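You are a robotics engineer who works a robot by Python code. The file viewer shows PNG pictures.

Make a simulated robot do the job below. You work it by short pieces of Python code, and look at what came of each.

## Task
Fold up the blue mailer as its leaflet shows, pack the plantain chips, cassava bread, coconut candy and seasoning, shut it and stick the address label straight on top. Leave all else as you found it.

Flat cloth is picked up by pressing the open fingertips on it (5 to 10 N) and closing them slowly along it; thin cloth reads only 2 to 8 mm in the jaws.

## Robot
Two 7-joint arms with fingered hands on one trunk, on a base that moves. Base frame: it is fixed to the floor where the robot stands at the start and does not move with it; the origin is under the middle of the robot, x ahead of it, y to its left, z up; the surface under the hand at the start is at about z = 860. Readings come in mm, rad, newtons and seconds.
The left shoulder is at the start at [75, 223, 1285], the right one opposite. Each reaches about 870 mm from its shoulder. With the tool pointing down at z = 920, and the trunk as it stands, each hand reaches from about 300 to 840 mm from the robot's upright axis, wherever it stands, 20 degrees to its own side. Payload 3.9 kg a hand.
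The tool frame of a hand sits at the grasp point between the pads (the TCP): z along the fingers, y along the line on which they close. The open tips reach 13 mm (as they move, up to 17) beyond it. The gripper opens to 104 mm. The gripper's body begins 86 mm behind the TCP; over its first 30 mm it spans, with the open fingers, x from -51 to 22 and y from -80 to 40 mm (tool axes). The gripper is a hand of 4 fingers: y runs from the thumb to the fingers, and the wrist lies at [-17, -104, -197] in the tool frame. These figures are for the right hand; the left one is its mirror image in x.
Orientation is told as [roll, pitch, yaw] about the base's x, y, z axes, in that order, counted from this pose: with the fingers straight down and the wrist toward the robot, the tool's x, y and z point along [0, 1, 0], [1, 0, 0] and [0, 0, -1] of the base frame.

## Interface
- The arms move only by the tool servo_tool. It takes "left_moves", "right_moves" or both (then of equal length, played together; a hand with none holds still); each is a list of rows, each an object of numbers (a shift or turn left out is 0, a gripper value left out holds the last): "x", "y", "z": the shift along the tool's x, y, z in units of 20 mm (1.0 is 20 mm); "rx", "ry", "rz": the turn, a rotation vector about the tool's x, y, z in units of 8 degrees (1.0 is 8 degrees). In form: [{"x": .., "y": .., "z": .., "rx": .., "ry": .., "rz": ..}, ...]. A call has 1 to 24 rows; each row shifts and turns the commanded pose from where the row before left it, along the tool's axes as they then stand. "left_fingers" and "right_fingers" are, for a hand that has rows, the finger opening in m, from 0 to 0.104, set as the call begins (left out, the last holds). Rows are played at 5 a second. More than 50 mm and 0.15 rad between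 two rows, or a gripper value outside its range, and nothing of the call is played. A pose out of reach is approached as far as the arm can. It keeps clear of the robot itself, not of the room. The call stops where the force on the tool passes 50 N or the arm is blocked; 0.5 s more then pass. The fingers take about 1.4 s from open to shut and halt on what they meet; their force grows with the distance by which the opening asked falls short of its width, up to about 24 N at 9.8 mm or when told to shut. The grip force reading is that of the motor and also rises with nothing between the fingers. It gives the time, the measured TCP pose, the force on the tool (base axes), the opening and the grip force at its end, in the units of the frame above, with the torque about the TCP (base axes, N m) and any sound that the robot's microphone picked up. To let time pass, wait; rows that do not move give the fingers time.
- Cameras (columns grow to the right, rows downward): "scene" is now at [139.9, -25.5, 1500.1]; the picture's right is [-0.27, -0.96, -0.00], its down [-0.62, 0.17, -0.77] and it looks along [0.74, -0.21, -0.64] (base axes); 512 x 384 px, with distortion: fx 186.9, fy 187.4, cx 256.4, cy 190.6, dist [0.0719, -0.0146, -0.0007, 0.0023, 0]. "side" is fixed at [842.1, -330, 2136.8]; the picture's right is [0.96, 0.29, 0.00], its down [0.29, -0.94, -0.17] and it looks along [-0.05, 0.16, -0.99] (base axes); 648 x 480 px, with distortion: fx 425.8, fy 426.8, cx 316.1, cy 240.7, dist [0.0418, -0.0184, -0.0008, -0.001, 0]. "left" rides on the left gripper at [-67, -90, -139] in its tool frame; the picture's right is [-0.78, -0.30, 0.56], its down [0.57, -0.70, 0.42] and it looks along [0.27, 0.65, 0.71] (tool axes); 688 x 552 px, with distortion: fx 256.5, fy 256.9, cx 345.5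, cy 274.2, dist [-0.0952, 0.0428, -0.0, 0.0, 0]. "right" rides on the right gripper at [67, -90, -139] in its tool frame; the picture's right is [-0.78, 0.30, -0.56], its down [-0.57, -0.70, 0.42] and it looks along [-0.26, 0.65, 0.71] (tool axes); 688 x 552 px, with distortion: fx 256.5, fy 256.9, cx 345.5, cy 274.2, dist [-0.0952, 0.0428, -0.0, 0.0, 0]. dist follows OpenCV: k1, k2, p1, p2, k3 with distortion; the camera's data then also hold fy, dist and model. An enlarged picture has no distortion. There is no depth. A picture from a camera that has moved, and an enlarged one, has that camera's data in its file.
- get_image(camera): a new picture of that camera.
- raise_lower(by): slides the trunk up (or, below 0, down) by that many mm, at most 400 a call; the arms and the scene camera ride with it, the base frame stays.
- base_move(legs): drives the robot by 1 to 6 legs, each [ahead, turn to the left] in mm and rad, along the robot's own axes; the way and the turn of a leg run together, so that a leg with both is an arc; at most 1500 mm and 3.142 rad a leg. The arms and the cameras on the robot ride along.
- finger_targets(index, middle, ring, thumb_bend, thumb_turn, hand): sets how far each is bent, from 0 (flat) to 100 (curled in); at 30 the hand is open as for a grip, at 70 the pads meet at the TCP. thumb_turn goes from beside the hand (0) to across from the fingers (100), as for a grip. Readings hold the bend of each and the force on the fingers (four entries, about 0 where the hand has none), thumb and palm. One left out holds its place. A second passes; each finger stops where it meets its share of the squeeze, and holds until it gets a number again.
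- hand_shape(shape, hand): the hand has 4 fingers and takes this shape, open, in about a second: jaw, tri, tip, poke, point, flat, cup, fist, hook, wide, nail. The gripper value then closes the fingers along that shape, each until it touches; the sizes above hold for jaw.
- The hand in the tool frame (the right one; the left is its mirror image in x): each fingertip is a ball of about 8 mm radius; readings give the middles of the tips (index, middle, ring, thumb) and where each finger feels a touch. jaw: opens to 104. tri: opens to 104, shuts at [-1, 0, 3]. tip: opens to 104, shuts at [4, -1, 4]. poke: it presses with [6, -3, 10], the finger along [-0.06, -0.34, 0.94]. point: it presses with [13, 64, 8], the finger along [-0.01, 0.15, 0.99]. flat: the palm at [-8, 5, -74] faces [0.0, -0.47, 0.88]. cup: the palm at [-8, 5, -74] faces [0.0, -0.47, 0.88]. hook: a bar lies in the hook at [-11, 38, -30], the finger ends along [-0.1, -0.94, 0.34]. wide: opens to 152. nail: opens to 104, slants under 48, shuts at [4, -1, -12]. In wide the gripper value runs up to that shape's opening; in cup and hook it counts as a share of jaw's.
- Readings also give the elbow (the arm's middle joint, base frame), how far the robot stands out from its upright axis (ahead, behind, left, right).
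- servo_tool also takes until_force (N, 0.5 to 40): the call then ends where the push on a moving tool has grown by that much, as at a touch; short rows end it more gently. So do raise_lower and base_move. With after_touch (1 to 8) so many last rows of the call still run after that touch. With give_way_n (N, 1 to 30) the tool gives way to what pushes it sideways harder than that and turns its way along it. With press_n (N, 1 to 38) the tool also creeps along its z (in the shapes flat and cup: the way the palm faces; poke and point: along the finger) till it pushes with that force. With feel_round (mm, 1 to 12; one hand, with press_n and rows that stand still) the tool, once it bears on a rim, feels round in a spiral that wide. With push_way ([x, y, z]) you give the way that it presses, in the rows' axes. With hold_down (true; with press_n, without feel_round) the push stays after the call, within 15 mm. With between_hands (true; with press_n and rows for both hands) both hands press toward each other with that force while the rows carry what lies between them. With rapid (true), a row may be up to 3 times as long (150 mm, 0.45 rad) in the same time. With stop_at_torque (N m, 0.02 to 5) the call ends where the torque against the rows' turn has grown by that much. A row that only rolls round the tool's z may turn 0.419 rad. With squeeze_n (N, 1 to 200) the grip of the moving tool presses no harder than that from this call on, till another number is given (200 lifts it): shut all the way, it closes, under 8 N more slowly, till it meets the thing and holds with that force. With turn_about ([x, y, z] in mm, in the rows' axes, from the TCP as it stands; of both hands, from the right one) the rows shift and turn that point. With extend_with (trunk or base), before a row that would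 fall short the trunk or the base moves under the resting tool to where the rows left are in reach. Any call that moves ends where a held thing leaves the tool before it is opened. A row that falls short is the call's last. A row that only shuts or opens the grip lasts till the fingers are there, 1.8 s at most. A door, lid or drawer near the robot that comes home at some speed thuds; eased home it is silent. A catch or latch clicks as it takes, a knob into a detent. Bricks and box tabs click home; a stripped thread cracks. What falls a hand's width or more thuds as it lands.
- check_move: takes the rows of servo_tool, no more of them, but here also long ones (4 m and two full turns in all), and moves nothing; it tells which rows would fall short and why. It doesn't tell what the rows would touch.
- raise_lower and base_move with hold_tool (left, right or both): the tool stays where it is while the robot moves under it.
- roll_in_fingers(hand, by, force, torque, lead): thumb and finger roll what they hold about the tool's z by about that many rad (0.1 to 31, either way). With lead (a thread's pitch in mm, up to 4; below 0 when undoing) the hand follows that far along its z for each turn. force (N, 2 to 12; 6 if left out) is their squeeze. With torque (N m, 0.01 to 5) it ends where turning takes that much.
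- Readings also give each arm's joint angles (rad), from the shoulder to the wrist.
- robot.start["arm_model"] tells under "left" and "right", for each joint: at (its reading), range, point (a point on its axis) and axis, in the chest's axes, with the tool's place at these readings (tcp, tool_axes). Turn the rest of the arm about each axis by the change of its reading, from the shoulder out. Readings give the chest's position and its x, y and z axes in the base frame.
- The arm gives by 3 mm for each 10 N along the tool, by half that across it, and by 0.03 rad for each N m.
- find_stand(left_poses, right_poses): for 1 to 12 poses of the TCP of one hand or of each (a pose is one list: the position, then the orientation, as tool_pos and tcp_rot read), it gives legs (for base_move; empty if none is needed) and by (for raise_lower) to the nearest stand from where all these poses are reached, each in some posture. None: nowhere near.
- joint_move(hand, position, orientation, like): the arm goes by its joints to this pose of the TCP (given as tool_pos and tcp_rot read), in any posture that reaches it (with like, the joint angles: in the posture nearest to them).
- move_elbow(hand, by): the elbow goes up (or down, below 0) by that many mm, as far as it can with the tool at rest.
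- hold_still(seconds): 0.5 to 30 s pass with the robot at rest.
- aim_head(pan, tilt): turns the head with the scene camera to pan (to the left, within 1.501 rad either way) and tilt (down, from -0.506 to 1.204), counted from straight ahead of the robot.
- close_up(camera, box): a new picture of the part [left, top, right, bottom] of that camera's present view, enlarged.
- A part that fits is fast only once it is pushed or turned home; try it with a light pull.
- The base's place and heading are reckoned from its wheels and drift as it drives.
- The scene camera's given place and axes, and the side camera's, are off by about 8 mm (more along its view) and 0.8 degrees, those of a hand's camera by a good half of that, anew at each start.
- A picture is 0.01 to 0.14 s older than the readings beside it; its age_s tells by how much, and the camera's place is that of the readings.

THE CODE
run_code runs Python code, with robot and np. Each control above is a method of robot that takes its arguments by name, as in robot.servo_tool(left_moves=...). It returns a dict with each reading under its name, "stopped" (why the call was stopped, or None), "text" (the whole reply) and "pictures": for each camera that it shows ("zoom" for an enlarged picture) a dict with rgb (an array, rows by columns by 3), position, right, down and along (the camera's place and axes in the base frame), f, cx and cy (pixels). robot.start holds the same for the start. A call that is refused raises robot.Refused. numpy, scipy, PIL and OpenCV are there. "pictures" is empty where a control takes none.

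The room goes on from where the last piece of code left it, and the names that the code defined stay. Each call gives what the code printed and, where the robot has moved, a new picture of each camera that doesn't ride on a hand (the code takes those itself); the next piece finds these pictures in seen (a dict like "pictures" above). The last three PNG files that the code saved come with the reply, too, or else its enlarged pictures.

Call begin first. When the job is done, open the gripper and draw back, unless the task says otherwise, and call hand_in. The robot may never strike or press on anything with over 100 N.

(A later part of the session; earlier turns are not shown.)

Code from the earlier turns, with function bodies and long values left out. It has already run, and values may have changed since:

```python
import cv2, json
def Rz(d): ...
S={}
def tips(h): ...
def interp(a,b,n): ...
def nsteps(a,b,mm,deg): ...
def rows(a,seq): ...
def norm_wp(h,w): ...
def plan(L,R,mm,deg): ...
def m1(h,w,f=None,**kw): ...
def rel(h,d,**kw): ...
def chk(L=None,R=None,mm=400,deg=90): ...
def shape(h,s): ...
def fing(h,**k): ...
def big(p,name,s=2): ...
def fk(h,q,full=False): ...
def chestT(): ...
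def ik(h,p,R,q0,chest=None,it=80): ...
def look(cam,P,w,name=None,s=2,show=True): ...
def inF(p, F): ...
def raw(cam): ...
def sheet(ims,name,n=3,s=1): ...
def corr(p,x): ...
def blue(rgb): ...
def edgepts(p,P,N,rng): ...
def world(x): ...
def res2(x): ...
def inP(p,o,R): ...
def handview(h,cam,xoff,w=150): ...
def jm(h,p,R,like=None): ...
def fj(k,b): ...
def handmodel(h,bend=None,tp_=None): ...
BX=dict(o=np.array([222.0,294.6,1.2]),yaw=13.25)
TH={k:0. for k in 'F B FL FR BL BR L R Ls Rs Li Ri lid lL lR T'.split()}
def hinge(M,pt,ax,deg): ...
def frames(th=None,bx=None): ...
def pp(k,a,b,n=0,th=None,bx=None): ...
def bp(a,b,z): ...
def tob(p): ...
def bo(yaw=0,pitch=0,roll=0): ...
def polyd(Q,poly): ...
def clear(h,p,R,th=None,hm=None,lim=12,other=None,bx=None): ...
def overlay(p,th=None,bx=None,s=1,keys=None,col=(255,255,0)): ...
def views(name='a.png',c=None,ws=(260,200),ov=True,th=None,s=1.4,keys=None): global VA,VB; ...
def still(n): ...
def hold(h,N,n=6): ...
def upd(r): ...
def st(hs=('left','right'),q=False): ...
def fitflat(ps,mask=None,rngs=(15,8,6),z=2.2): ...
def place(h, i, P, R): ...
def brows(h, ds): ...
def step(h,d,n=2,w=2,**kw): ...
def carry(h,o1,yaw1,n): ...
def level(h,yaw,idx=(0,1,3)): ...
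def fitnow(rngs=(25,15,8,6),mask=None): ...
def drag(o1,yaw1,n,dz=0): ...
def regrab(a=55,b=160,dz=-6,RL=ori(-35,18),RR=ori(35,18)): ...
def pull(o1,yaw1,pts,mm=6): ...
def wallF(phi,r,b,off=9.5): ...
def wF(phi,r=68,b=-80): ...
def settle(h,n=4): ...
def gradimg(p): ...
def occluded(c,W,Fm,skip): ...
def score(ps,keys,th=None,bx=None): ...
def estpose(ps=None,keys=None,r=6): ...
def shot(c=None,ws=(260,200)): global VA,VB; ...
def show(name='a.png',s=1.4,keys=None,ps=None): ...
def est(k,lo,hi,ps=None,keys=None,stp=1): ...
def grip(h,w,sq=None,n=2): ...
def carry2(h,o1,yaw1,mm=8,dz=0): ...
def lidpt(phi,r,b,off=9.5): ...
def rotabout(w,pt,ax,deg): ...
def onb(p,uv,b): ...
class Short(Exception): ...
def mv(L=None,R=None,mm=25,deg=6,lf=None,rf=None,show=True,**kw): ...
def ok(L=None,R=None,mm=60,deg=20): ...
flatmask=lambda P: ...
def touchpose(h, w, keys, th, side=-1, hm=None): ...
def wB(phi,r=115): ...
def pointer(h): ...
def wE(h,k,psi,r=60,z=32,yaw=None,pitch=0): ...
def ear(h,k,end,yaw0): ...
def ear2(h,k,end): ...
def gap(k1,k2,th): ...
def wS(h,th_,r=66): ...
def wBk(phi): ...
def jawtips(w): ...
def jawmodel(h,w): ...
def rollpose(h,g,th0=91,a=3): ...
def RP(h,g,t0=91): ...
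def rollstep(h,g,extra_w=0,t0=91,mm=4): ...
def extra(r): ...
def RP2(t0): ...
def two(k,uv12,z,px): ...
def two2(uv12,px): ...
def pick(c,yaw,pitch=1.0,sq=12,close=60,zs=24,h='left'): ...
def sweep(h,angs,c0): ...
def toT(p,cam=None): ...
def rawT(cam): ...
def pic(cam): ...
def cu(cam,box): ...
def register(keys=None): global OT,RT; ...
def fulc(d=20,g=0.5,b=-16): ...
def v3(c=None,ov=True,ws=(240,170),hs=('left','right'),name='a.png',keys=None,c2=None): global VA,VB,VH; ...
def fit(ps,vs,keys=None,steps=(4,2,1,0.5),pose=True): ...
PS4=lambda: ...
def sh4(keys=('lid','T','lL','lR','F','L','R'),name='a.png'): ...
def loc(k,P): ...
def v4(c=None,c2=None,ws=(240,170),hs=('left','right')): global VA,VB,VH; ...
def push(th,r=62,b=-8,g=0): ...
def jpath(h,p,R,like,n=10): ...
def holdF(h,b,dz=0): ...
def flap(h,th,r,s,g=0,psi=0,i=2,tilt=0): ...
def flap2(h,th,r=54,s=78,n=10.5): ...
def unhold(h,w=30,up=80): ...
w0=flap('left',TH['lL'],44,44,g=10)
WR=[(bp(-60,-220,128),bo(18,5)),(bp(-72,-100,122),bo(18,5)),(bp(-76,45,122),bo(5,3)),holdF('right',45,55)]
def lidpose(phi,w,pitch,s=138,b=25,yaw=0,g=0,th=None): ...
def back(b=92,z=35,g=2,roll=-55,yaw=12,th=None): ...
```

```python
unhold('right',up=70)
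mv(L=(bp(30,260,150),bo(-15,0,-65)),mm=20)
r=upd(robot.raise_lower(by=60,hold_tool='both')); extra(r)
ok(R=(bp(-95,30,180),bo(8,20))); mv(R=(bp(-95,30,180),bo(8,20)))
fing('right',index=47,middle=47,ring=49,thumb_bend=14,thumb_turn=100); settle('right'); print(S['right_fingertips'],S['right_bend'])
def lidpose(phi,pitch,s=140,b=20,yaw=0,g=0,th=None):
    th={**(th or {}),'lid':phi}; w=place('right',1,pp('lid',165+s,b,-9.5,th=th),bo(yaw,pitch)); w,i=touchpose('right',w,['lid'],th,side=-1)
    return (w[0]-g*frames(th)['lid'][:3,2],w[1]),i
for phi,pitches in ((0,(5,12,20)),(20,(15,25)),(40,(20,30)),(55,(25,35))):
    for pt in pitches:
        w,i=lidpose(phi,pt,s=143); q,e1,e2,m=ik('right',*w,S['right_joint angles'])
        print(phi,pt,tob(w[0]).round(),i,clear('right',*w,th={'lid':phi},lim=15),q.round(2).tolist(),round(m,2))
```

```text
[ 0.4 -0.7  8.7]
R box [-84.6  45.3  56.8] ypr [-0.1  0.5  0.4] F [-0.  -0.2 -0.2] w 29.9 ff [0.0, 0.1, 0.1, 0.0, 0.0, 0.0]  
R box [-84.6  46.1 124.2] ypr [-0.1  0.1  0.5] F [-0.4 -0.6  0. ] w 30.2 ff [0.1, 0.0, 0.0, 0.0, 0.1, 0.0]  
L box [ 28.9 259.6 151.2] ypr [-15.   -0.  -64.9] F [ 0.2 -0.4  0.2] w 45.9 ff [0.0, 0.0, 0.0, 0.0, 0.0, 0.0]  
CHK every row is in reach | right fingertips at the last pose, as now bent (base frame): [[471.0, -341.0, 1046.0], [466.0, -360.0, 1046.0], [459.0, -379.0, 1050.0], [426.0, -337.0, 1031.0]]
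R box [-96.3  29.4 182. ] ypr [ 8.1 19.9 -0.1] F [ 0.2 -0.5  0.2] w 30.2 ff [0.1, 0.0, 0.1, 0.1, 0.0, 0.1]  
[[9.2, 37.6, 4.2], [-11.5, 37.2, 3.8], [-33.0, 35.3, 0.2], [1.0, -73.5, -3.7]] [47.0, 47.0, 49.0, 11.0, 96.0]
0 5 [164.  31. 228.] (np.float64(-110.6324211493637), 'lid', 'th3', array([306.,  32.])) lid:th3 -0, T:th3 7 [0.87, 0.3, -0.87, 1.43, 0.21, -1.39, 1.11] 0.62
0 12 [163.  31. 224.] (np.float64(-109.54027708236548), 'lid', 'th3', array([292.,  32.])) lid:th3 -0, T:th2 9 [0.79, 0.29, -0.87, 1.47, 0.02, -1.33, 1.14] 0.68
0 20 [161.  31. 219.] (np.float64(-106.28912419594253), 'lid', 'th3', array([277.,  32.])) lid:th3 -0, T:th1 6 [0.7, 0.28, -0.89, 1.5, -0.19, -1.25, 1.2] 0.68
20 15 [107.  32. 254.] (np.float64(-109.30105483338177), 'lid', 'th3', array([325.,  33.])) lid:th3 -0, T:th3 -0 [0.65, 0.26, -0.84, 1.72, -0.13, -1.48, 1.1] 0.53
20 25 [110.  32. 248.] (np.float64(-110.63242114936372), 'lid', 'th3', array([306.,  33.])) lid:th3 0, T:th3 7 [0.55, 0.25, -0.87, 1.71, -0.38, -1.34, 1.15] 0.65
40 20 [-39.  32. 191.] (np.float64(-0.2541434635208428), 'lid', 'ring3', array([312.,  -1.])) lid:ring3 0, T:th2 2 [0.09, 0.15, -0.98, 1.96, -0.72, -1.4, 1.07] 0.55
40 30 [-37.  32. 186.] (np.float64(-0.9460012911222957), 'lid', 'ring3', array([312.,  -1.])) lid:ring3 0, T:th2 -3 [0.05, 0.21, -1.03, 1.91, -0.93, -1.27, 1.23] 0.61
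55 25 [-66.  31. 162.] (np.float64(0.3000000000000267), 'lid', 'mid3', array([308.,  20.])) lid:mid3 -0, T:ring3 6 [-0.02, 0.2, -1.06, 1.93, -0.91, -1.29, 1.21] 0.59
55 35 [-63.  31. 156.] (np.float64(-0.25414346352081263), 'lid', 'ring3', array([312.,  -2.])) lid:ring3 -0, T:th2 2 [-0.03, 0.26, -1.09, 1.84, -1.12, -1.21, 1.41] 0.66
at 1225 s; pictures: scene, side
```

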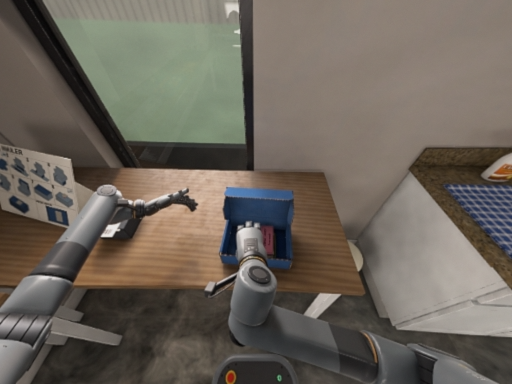

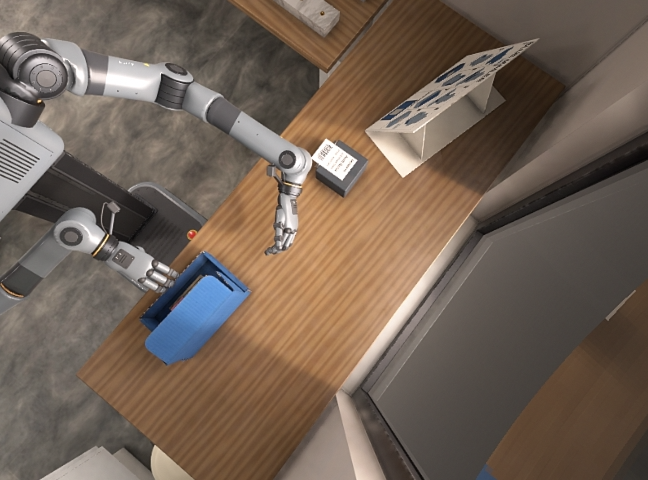

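```python
fing('right',thumb_bend=2); settle('right'); print(S['right_fingertips'],S['right_bend'])
def nothumb(h):
    C,r,nm=handmodel(h); m=np.array([not n.startswith('th') and n not in('cam','wrist') for n in nm]); return C[m],r[m],[n for n,k in zip(nm,m) if k]
def lidpose(phi,pitch,s=146,b=20,yaw=0,g=0,th=None):
    th={**(th or {}),'lid':phi}; w=place('right',1,pp('lid',165+s,b,-9.5,th=th),bo(yaw,pitch)); w,i=touchpose('right',w,['lid'],th,side=-1,hm=nothumb('right'))
    return (w[0]-g*frames(th)['lid'][:3,2],w[1]),i
def thclear(w,th):
    C,r,nm=handmodel('right'); m=np.array([n.startswith('th') or n=='palm' for n in nm]); return clear('right',*w,th=th,hm=(C[m],r[m],[n for n,k in zip(nm,m) if k]),lim=30)
for phi,pitches in ((0,(0,8,16)),(20,(8,16)),(40,(14,22)),(55,(20,28))):
    for pt in pitches:
        w,i=lidpose(phi,pt); q,e1,e2,m=ik('right',*w,S['right_joint angles'])
        print(phi,pt,tob(w[0]).round(),i[2:],thclear(w,{'lid':phi}),q.round(2).tolist(),round(m,2))
w,i=lidpose(0,8,g=8); up=(w[0]+[0,0,75],w[1])
WR=[(bp(-80,30,310),bo(4,15)),up,w]
for x in WR: print(clear('right',*x,lim=25))
ok(R=WR+[lidpose(p,8+p*0.27)[0] for p in (20,40,55)])
```

```text
[[9.2, 37.6, 4.2], [-11.5, 37.2, 3.8], [-33.0, 35.3, 0.2], [1.5, -77.8, -7.7]] [47.0, 47.0, 49.0, 0.0, 95.0]
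0 0 [ 55.  31. 234.] ('ring3', array([315.,  -2.])) T:th1 -2 [0.72, 0.34, -0.89, 1.82, 0.19, -1.67, 1.17] 0.34
0 8 [ 56.  31. 229.] ('ring3', array([314.,  -2.])) T:th1 -4 [0.56, 0.25, -0.86, 1.82, -0.1, -1.59, 1.08] 0.42
0 16 [ 57.  31. 224.] ('ring3', array([314.,  -2.])) T:th1 -2 [0.46, 0.22, -0.87, 1.82, -0.32, -1.48, 1.08] 0.53
20 8 [  4.  32. 224.] ('ring3', array([315.,  -1.])) T:th2 3 [0.38, 0.15, -0.86, 1.94, -0.29, -1.64, 1.0] 0.37
20 16 [  5.  32. 219.] ('ring3', array([315.,  -1.])) T:th2 -1 [0.28, 0.15, -0.9, 1.93, -0.49, -1.51, 1.01] 0.5
40 14 [-42.  32. 197.] ('ring3', array([315.,  -1.])) T:th3 14 [0.12, 0.11, -0.95, 1.99, -0.61, -1.5, 0.99] 0.51
40 22 [-41.  31. 192.] ('ring3', array([315.,  -1.])) T:th2 7 [0.07, 0.16, -0.99, 1.96, -0.76, -1.37, 1.09] 0.55
55 20 [-69.  31. 167.] ('mid3', array([311.,  20.])) T:th3 24 [-0.01, 0.17, -1.04, 1.96, -0.81, -1.35, 1.12] 0.55
55 28 [-67.  32. 162.] ('ring3', array([315.,  -2.])) T:th3 15 [-0.03, 0.22, -1.07, 1.91, -0.98, -1.26, 1.27] 0.6


lid:ring3 7, T:th1 -10
CHK every row is in reach | right fingertips at the last pose, as now bent (base frame): [[510.0, -358.0, 1036.0], [501.0, -377.0, 1036.0], [489.0, -396.0, 1039.0], [406.0, -320.0, 1001.0]]
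at 1226 s; pictures: scene, side
```

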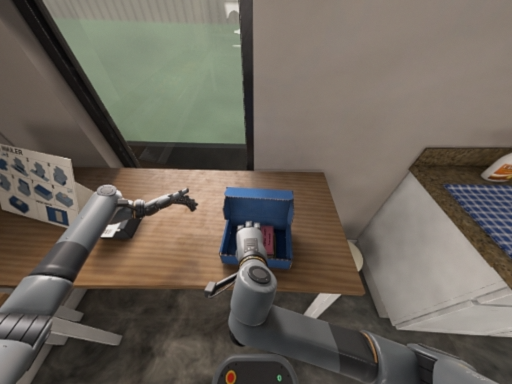

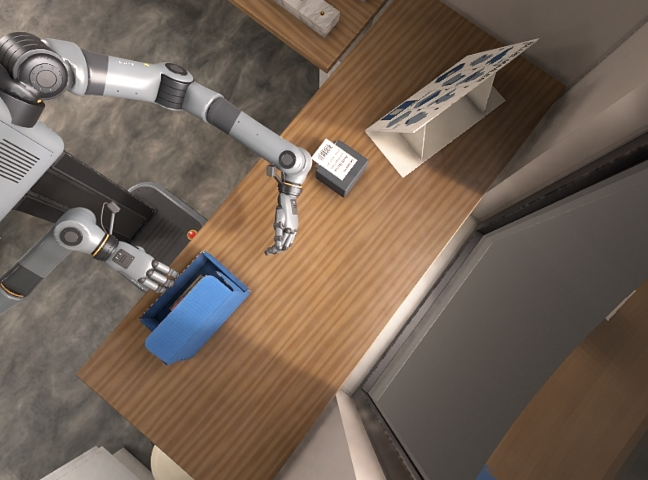

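```python
fing('right',index=37,middle=37,ring=38); settle('right'); print(S['right_fingertips'])
w,i=lidpose(0,4,g=5,s=148); up=(w[0]+[0,0,75],w[1]); print(i,thclear(w,{'lid':0}))
mv(R=[(bp(-80,30,310),bo(4,15)),up],mm=18); mv(R=w,mm=10)
mv(R=[lidpose(p,4+p*0.3,s=146)[0] for p in (0,8,16,24,31)],mm=5); TH['lid']=29
v4(c=bp(20,0,130),c2=bp(20,60,130),hs=('left',)); est('lid',15,40,PS4()); fit(PS4(),['B','lid','T','lL','lR']); sh4()
```

```text
[[10.4, 50.6, 4.5], [-11.3, 50.9, 4.0], [-33.4, 48.7, 1.3], [1.5, -77.8, -7.7]]
(np.float64(-5.21180291438649), 'lid', 'idx2', array([329.,  41.])) T:th1 2
R box [ 50.4  30.9 308.8] ypr [-0.3  4.   0.1] F [ 0.1  0.5 -1.2] w 114.2 ff [0.0, 0.0, 0.1, 0.0, 0.0, 0.1]  
R box [ 50.8  30.8 232.6] ypr [ 0.2  4.3 -0.1] F [-0.1 -0.5 -0.1] w 114.2 ff [0.0, 0.0, 0.0, 0.1, 0.0, 0.1]  
R box [-33.9  31.5 207.3] ypr [-0.1 13.3 -0.1] F [ 1.  -0.3  2.1] w 113.2 ff [1.5, 0.3, 0.4, 0.0, 0.1, 0.0] touch [[11.1, 42.8, 7.2], [-10.9, 43.7, 6.5], [-33.4, 42.4, 0.3], None] 
lid [(30.0, 0.311), (20.0, 0.168)] med 0.193
fit [149.8, 372.1, -1.7] {'B': 88.6, 'lid': 28.9, 'T': 63.5, 'lL': 87.5, 'lR': 87.5} 0.427
at 1238 s; pictures: scene, side, a.png
```

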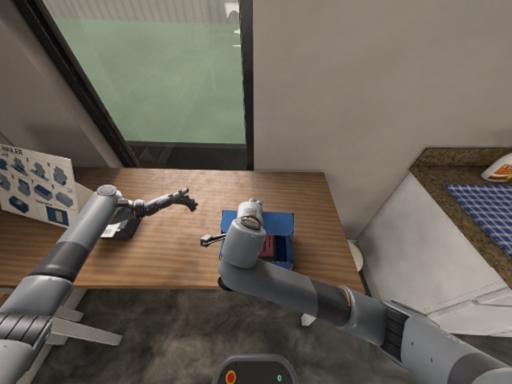

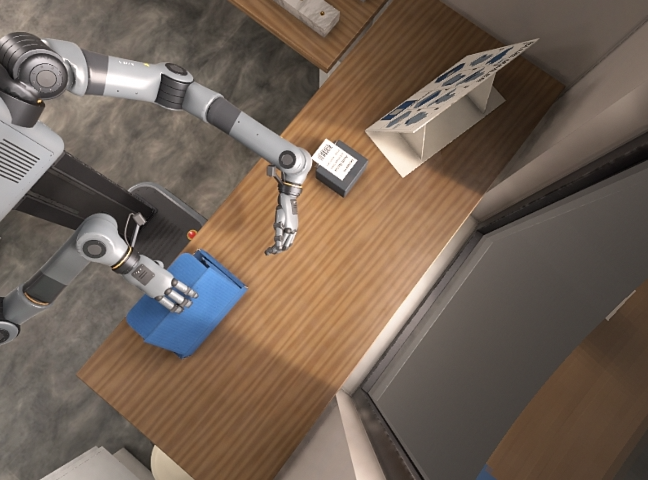

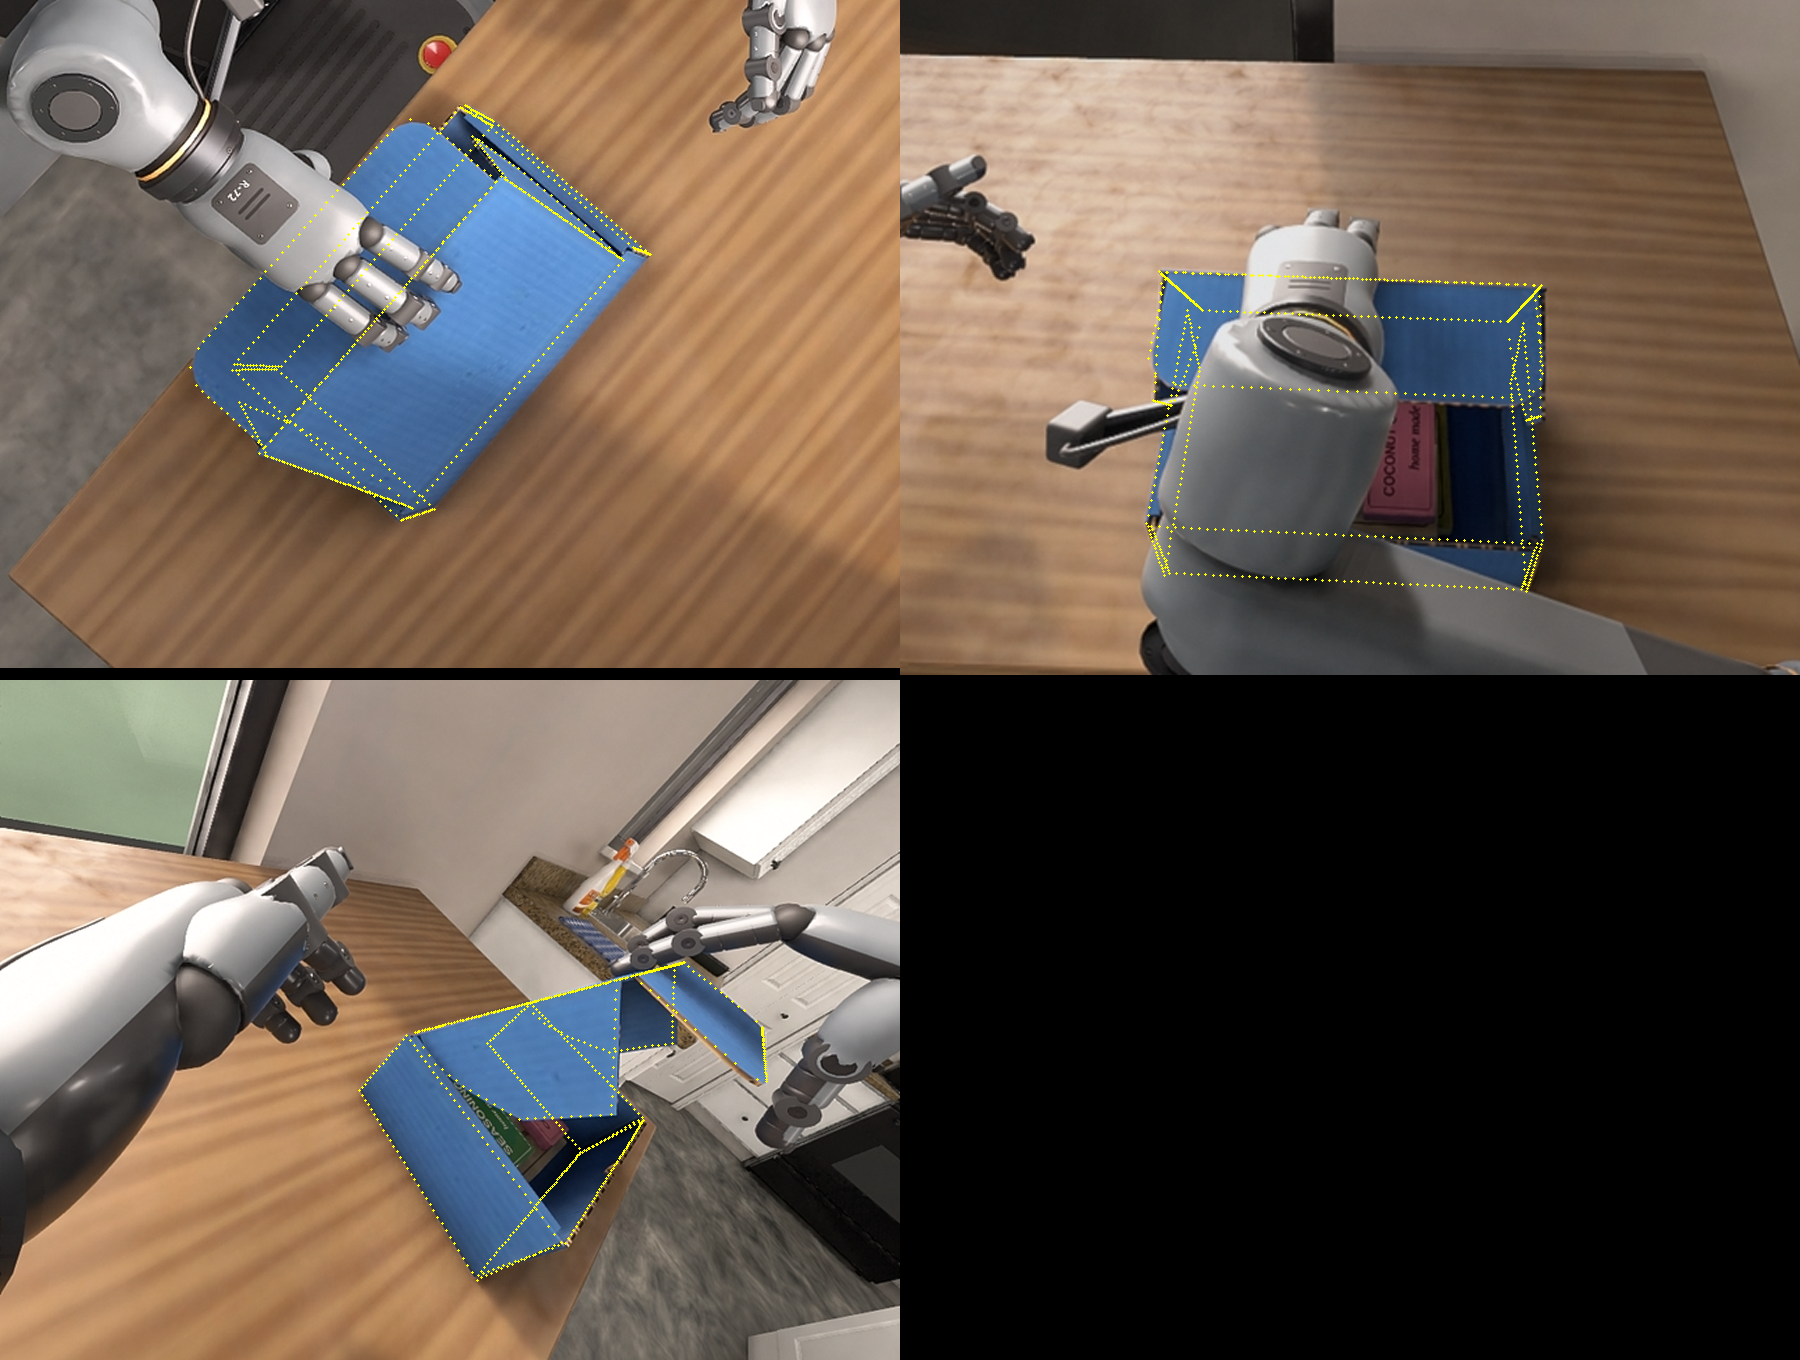

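```python
print(loc('lid',tips('right')).round(1).tolist())
for ps in ((33,38,43),(48,53)):
    mv(R=[lidpose(p,4+p*0.32,s=142)[0] for p in ps],mm=5)
TH['lid']=52
v4(c=bp(0,0,110),c2=bp(0,60,110),hs=('left','right')); est('lid',40,60,PS4()); fit(PS4(),['B','lid','T','lL','lR','F'])
sheet([cv2.resize(p['rgb'],None,fx=900/p['rgb'].shape[1],fy=900/p['rgb'].shape[1],interpolation=cv2.INTER_CUBIC)[:680] for p in PS4()],'a.png',2)
print(loc('lid',tips('right')).round(1).tolist(),loc('T',tips('right')[3]).round(1))
```

```text
[[305.7, 41.7, -8.5], [306.1, 19.9, -10.8], [310.9, -3.0, -10.3], [349.4, 36.3, 111.3]]
R box [-52.4  31.2 187.6] ypr [ 0.2 17.6  0.2] F [ 1.7 -0.7  1. ] w 113.3 ff [2.0, 0.2, 0.0, 0.0, 0.0, 0.1] touch [[10.9, 44.2, 5.6], None, None, None] 
R box [-71.9  30.6 166.5] ypr [ 0.2 21.1 -0.2] F [ 0.2 -0.5  0.7] w 114.7 ff [0.9, 0.6, 0.1, 0.0, 0.0, 0.0] touch [[11.2, 44.8, 6.9], [-11.5, 46.5, 7.8], None, None] 
lid [(53.0, 0.253), (40.0, 0.166)] med 0.175
fit [141.8, 374.1, -0.3] {'B': 90.2, 'lid': 48.6, 'T': 65.8, 'lL': 89.0, 'lR': 82.5, 'F': 85.5} 0.452
[[300.2, 41.4, -10.2], [299.6, 19.0, -11.3], [304.0, -5.0, -10.6], [370.5, 33.4, 98.8]] [433.5  33.4  -1.3]
at 1242 s; pictures: scene, side, a.png
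```

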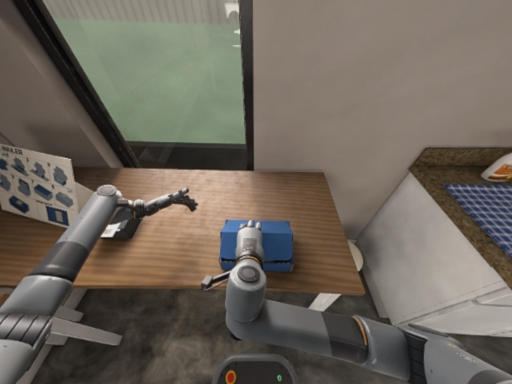

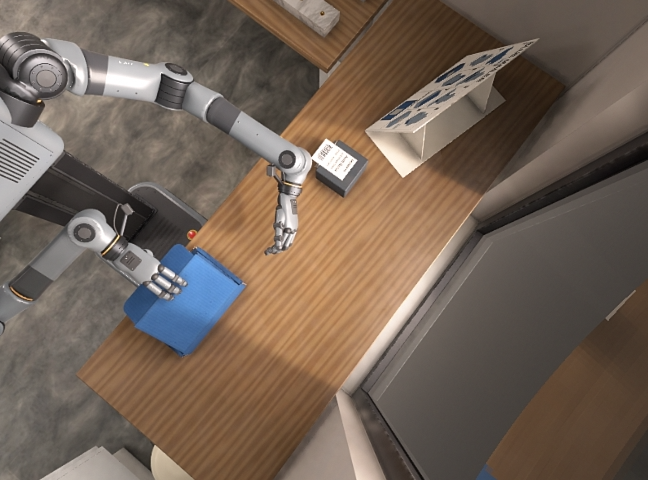

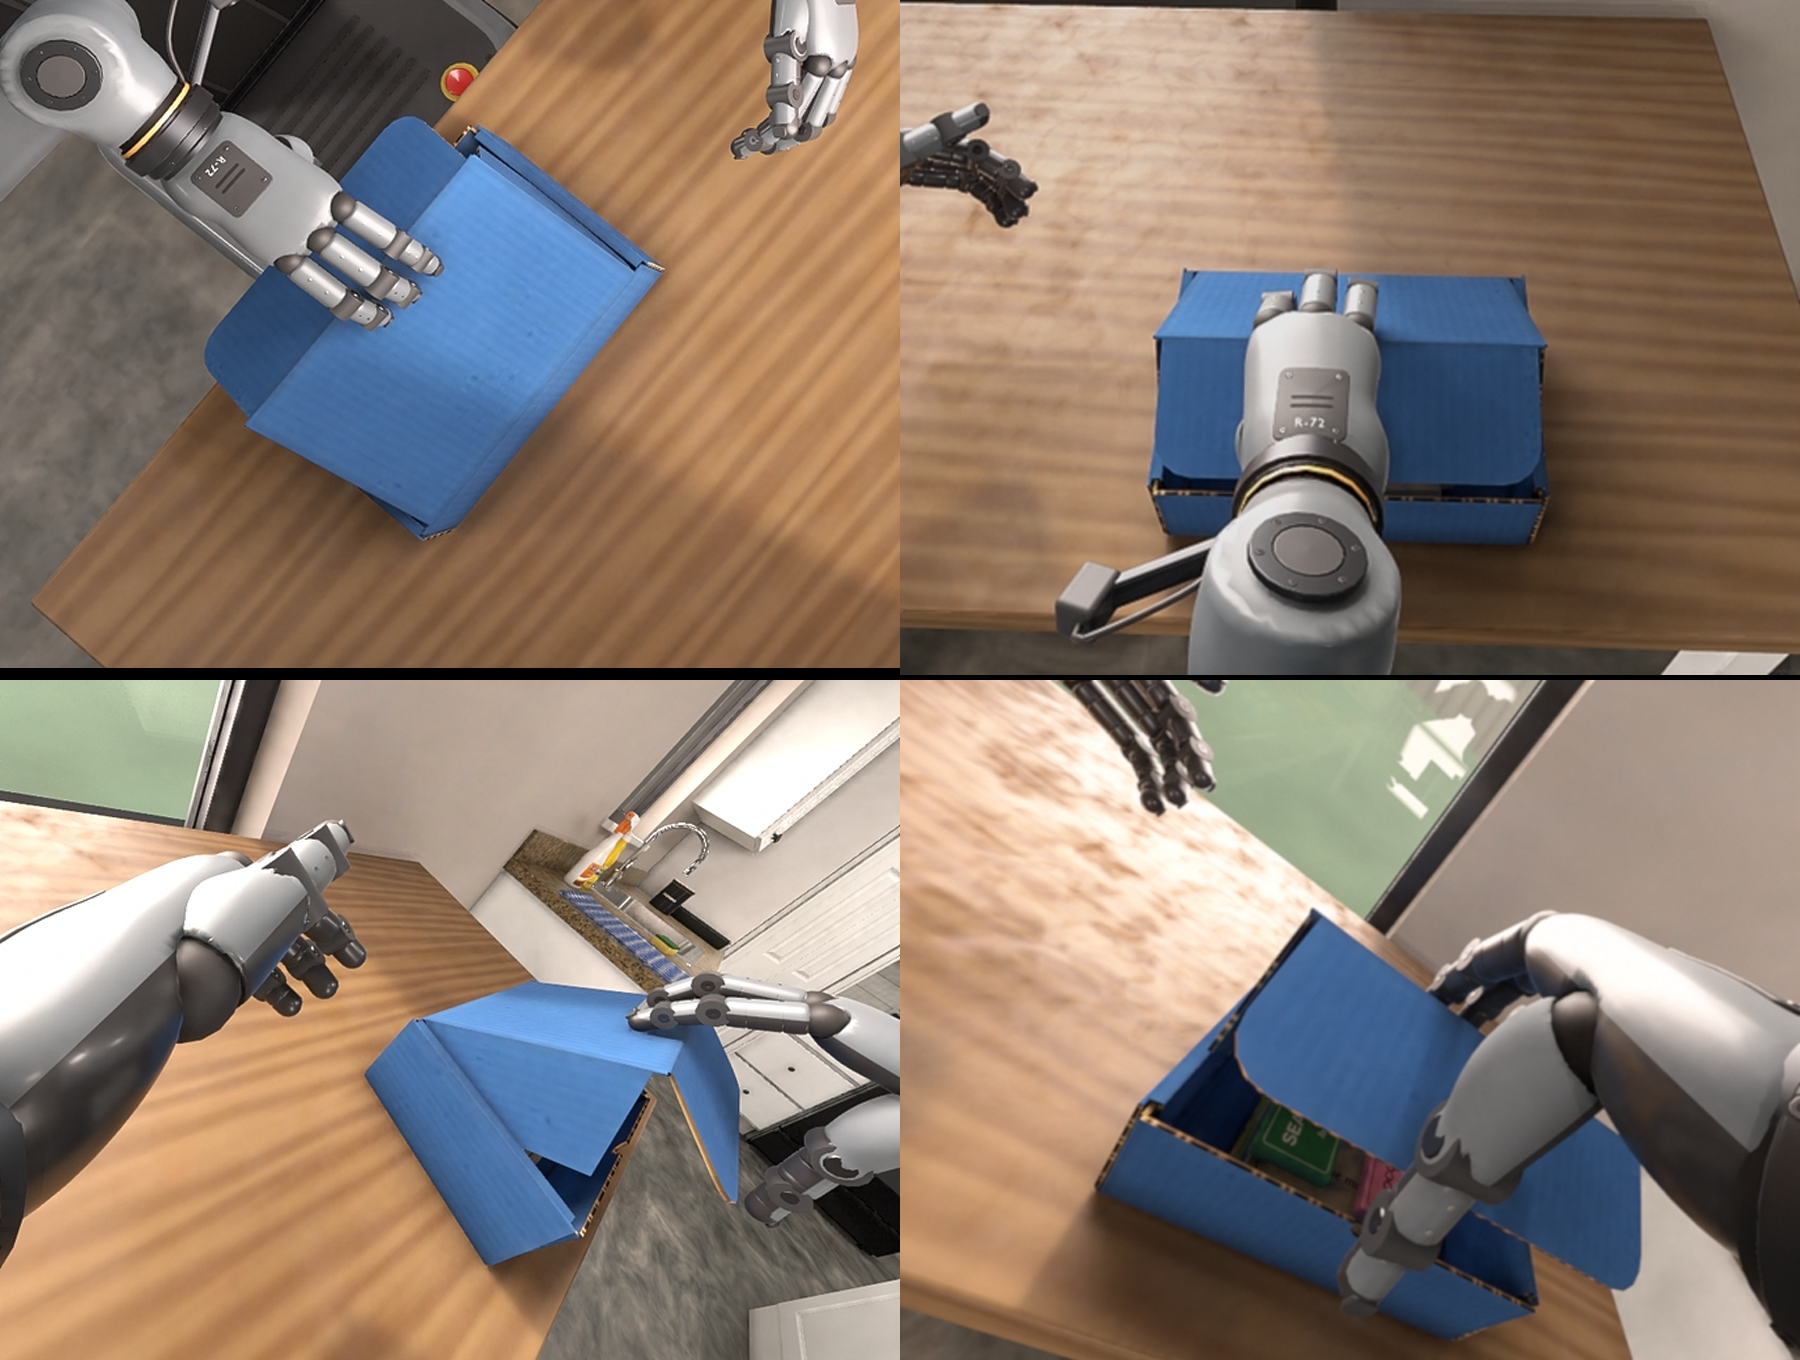

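```python
za=look('scene',bp(10,-118,110),85); zb=look('side',bp(40,-118,100),108); zc=look('left',bp(0,-118,100),180); zd=look('right',bp(-30,-118,90),200)
sheet([cv2.resize(p['rgb'],None,fx=900/p['rgb'].shape[1],fy=900/p['rgb'].shape[1],interpolation=cv2.INTER_CUBIC)[:700] for p in (za,zb,zc,zd)],'a.png',2)
TH['lR']=88
sheet([overlay(p,s=900/p['rgb'].shape[1],keys=['lR','Rs','F','T'])[:700] for p in (za,zb,zc,zd)],'b.png',2)
```

```text
at 1242 s; pictures: a.png, b.png
```

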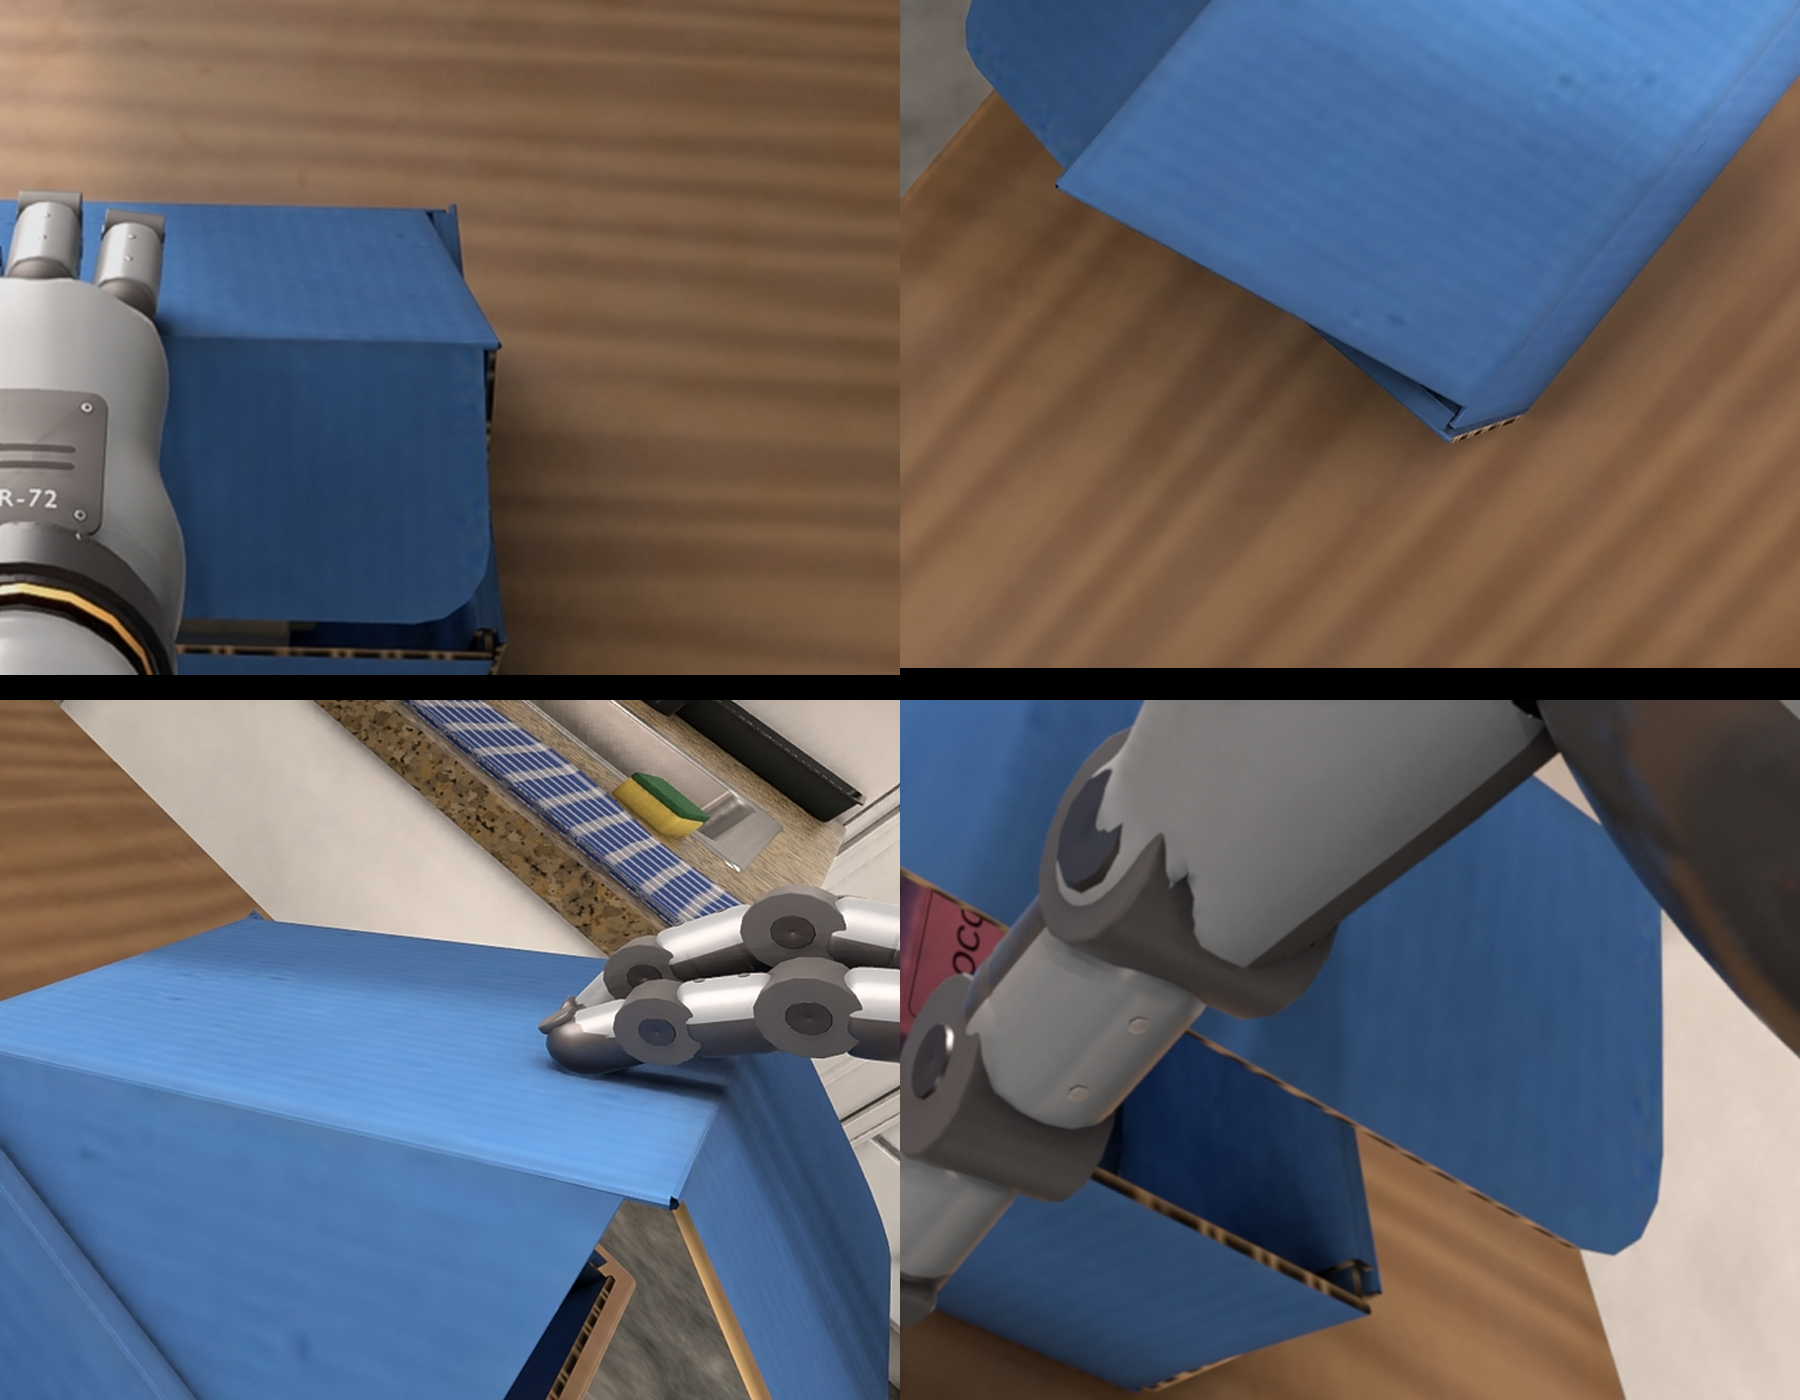

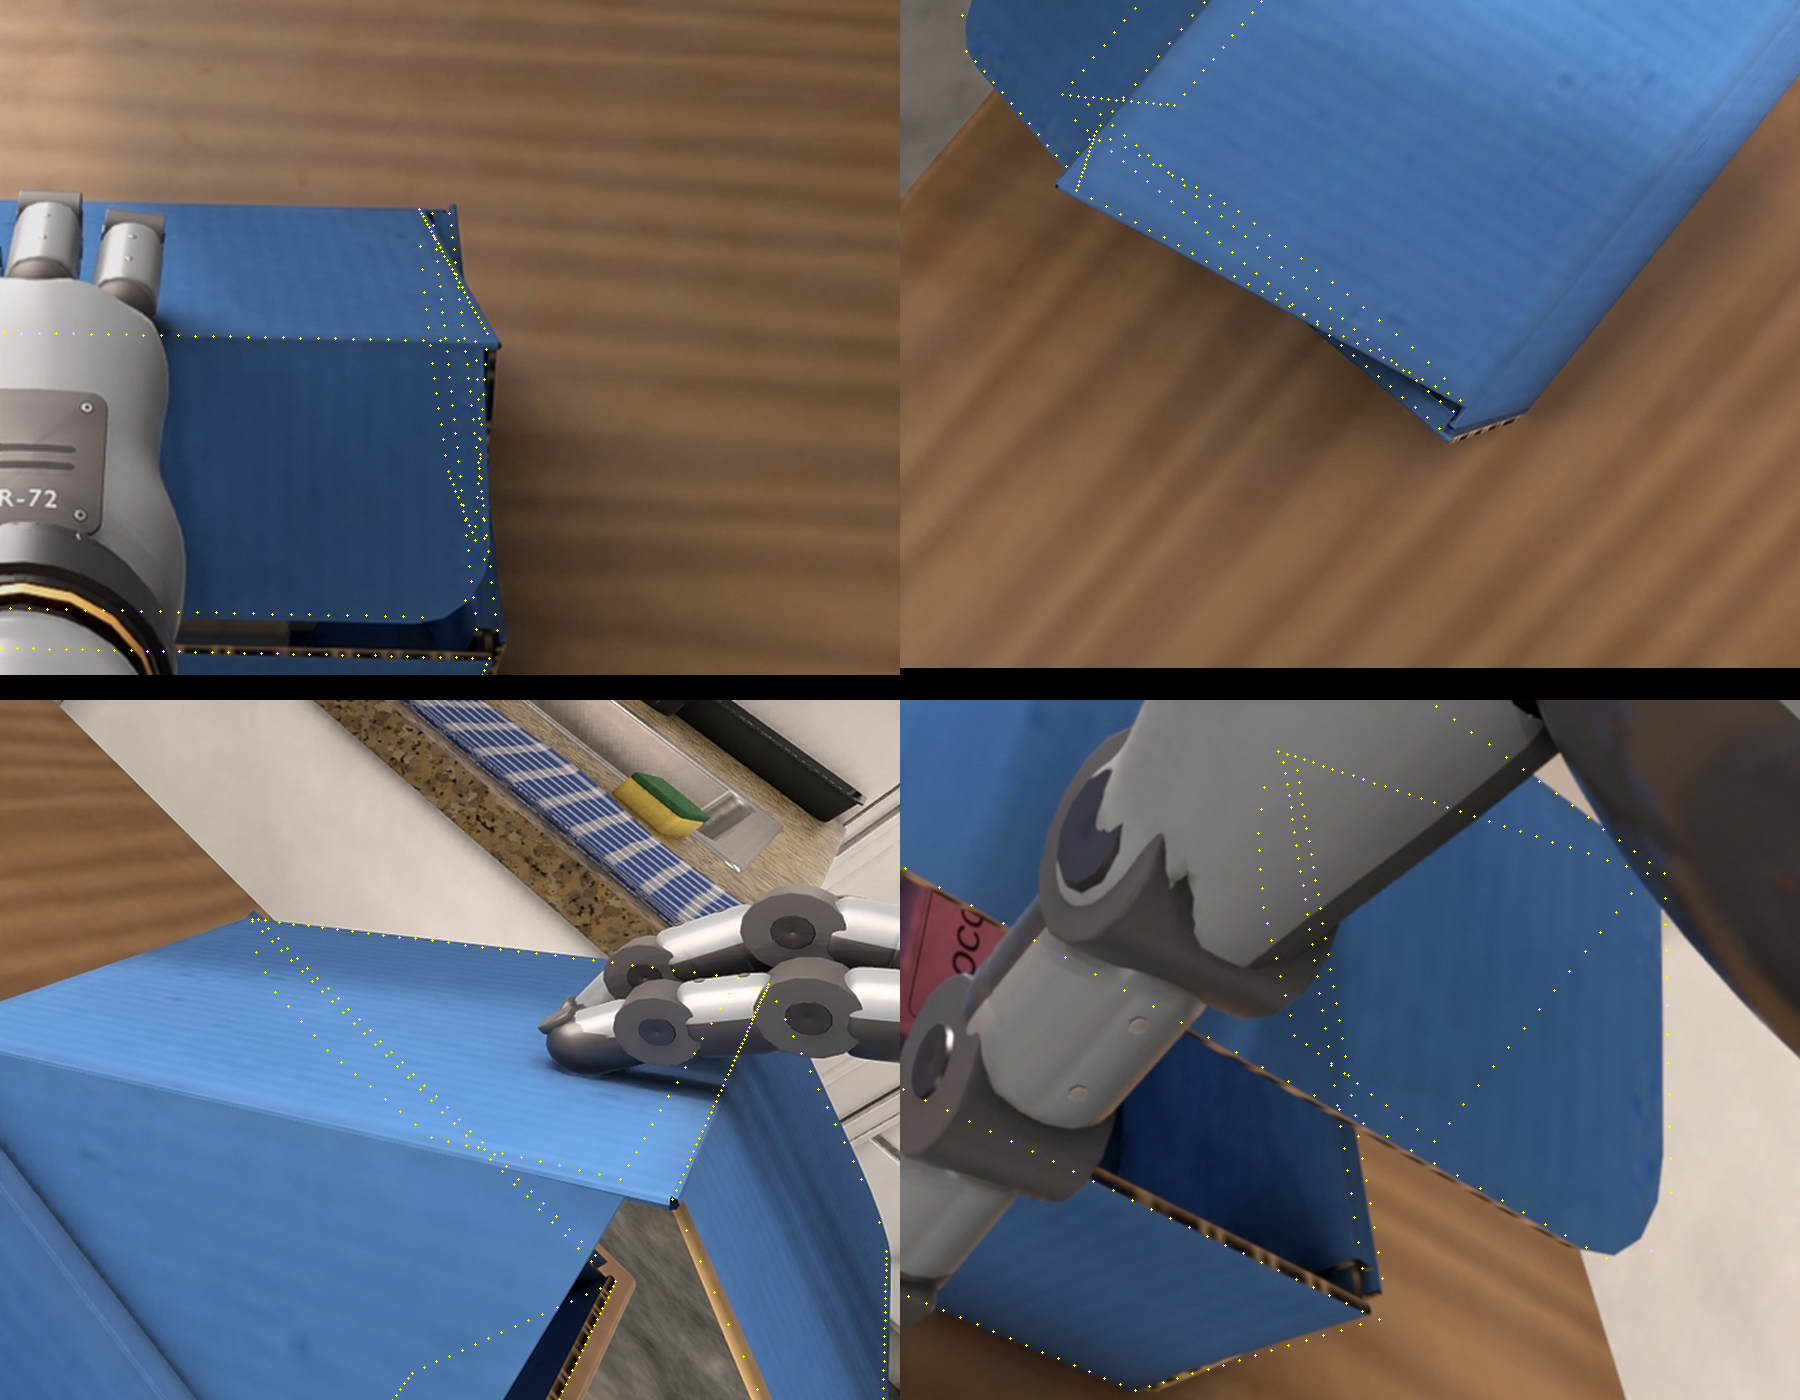

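```python
TH['lL']=88
w,i=back(b=76,z=34,g=1.5,roll=-52,yaw=-28); print(i,clear('left',*w,lim=14,other=True),ik('left',*w,S['left_joint angles'])[0].round(2))
WL=[(w[0]+[15,110,50],w[1]),(w[0]+[12,10,8],w[1])]
for x in WL: print(clear('left',*x,lim=25))
ok(L=WL+[w])
wr=lidpose(54,9,s=140)[0]; print(thclear(wr,{'lid':54}),thclear(lidpose(51,15,s=140)[0],{'lid':51})); ok(R=wr)
```

```text
(np.float64(-0.607567288488579), 'B', 'idx3', array([134.,  63.])) B:idx3 1, lid:th1 12, BL:th1 13, L:th1 11, Ls:th1 11, Li:th1 13, lL:th1 12, table:ring3 13 [ 0.4  0.4 -0.4  1.2  1.6 -1.1 -0.3]

B:idx3 13, lid:idx3 23, L:th1 24, table:ring3 21
CHK every row is in reach | left fingertips at the last pose, as now bent (base frame): [[613.0, -374.0, 914.0], [620.0, -362.0, 896.0], [634.0, -352.0, 881.0], [639.0, -372.0, 968.0]]
 T:th3 29
CHK every row is in reach | right fingertips at the last pose, as now bent (base frame): [[494.0, -351.0, 1034.0], [486.0, -373.0, 1034.0], [477.0, -393.0, 1038.0], [370.0, -313.0, 1025.0]]
at 1242 s; pictures: scene, side
```

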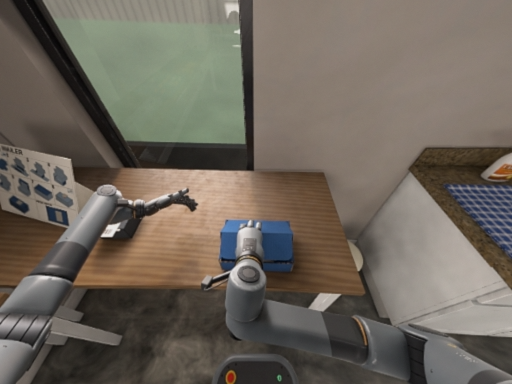

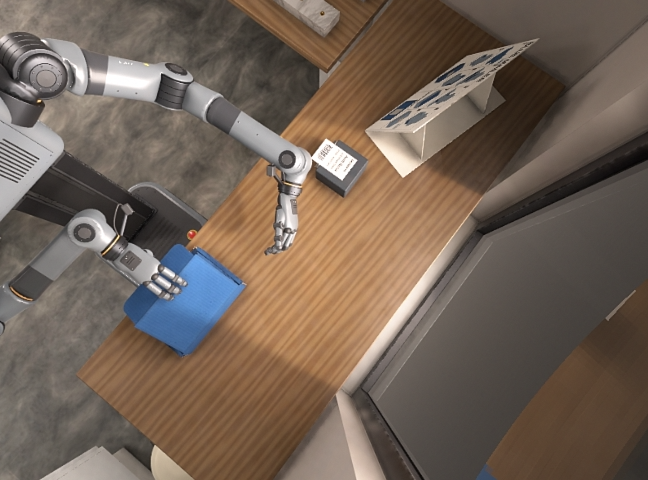

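```python
mv(R=[lidpose(51,15,s=138)[0],lidpose(54,7,s=140)[0]],mm=5,deg=2.5); TH['lid']=54
fing('right',thumb_bend=58); settle('right'); print(S['right_fingertips'],S['right_bend'],S['right_finger forces'])
v4(c=bp(0,0,110),c2=bp(0,60,110),hs=('left','right')); fit(PS4(),['B','lid','T','F'])
w,i=back(b=76,z=34,g=1.5,roll=-52,yaw=-28)
mv(L=[(w[0]+[15,110,50],w[1]),(w[0]+[12,10,8],w[1])],mm=15); mv(L=w,mm=4)
v4(c=bp(0,0,110),c2=bp(-60,40,110),hs=('right',)); fit(PS4(),['B','lid','T','F']); sh4()
print(loc('lid',tips('right')).round(1).tolist(),loc('T',tips('right')[3]).round(1))
```

```text
R box [-79.8  30.4 171.6] ypr [-0.3  7.   0.1] F [1.1 0.1 1.2] w 113.1 ff [1.0, 0.7, 0.0, 0.0, 0.0, 0.1] touch [[10.8, 44.9, 10.5], [-10.8, 44.2, 8.8], None, None] 
[[10.8, 50.2, 3.9], [-11.2, 51.3, 4.4], [-34.0, 49.5, -0.1], [-0.4, -25.9, 3.5]] [36.0, 37.0, 38.0, 51.0, 100.0] [0.9, 0.4, 0.0, 0.0, 0.1, 0.0]
fit [137.8, 374.6, 1.1] {'B': 91.3, 'lid': 51.5, 'T': 66.2, 'F': 84.5} 0.434
L box [ 71.1 100.3  55.1] ypr [-28.1  -0.1 -52. ] F [ 0.4 -0.1  0.3] w 45.9 ff [0.0, 0.0, 0.1, 0.0, 0.1, 0.0]  
L box [59.3 89.4 46.4] ypr [-28.1  -0.1 -52. ] F [-0.3  0.5  0. ] w 45.9 ff [0.0, 0.0, 0.0, 0.0, 0.0, 0.0]  
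fit [137.8, 375.1, 1.3] {'B': 91.3, 'lid': 51.5, 'T': 67.8, 'F': 84.5} 0.421
[[301.8, 40.8, -7.9], [302.0, 19.0, -8.2], [306.2, -3.6, -9.9], [356.7, 32.4, 44.7]] [378.1  32.4 -12.9]
at 1253 s; pictures: scene, side, a.png
```

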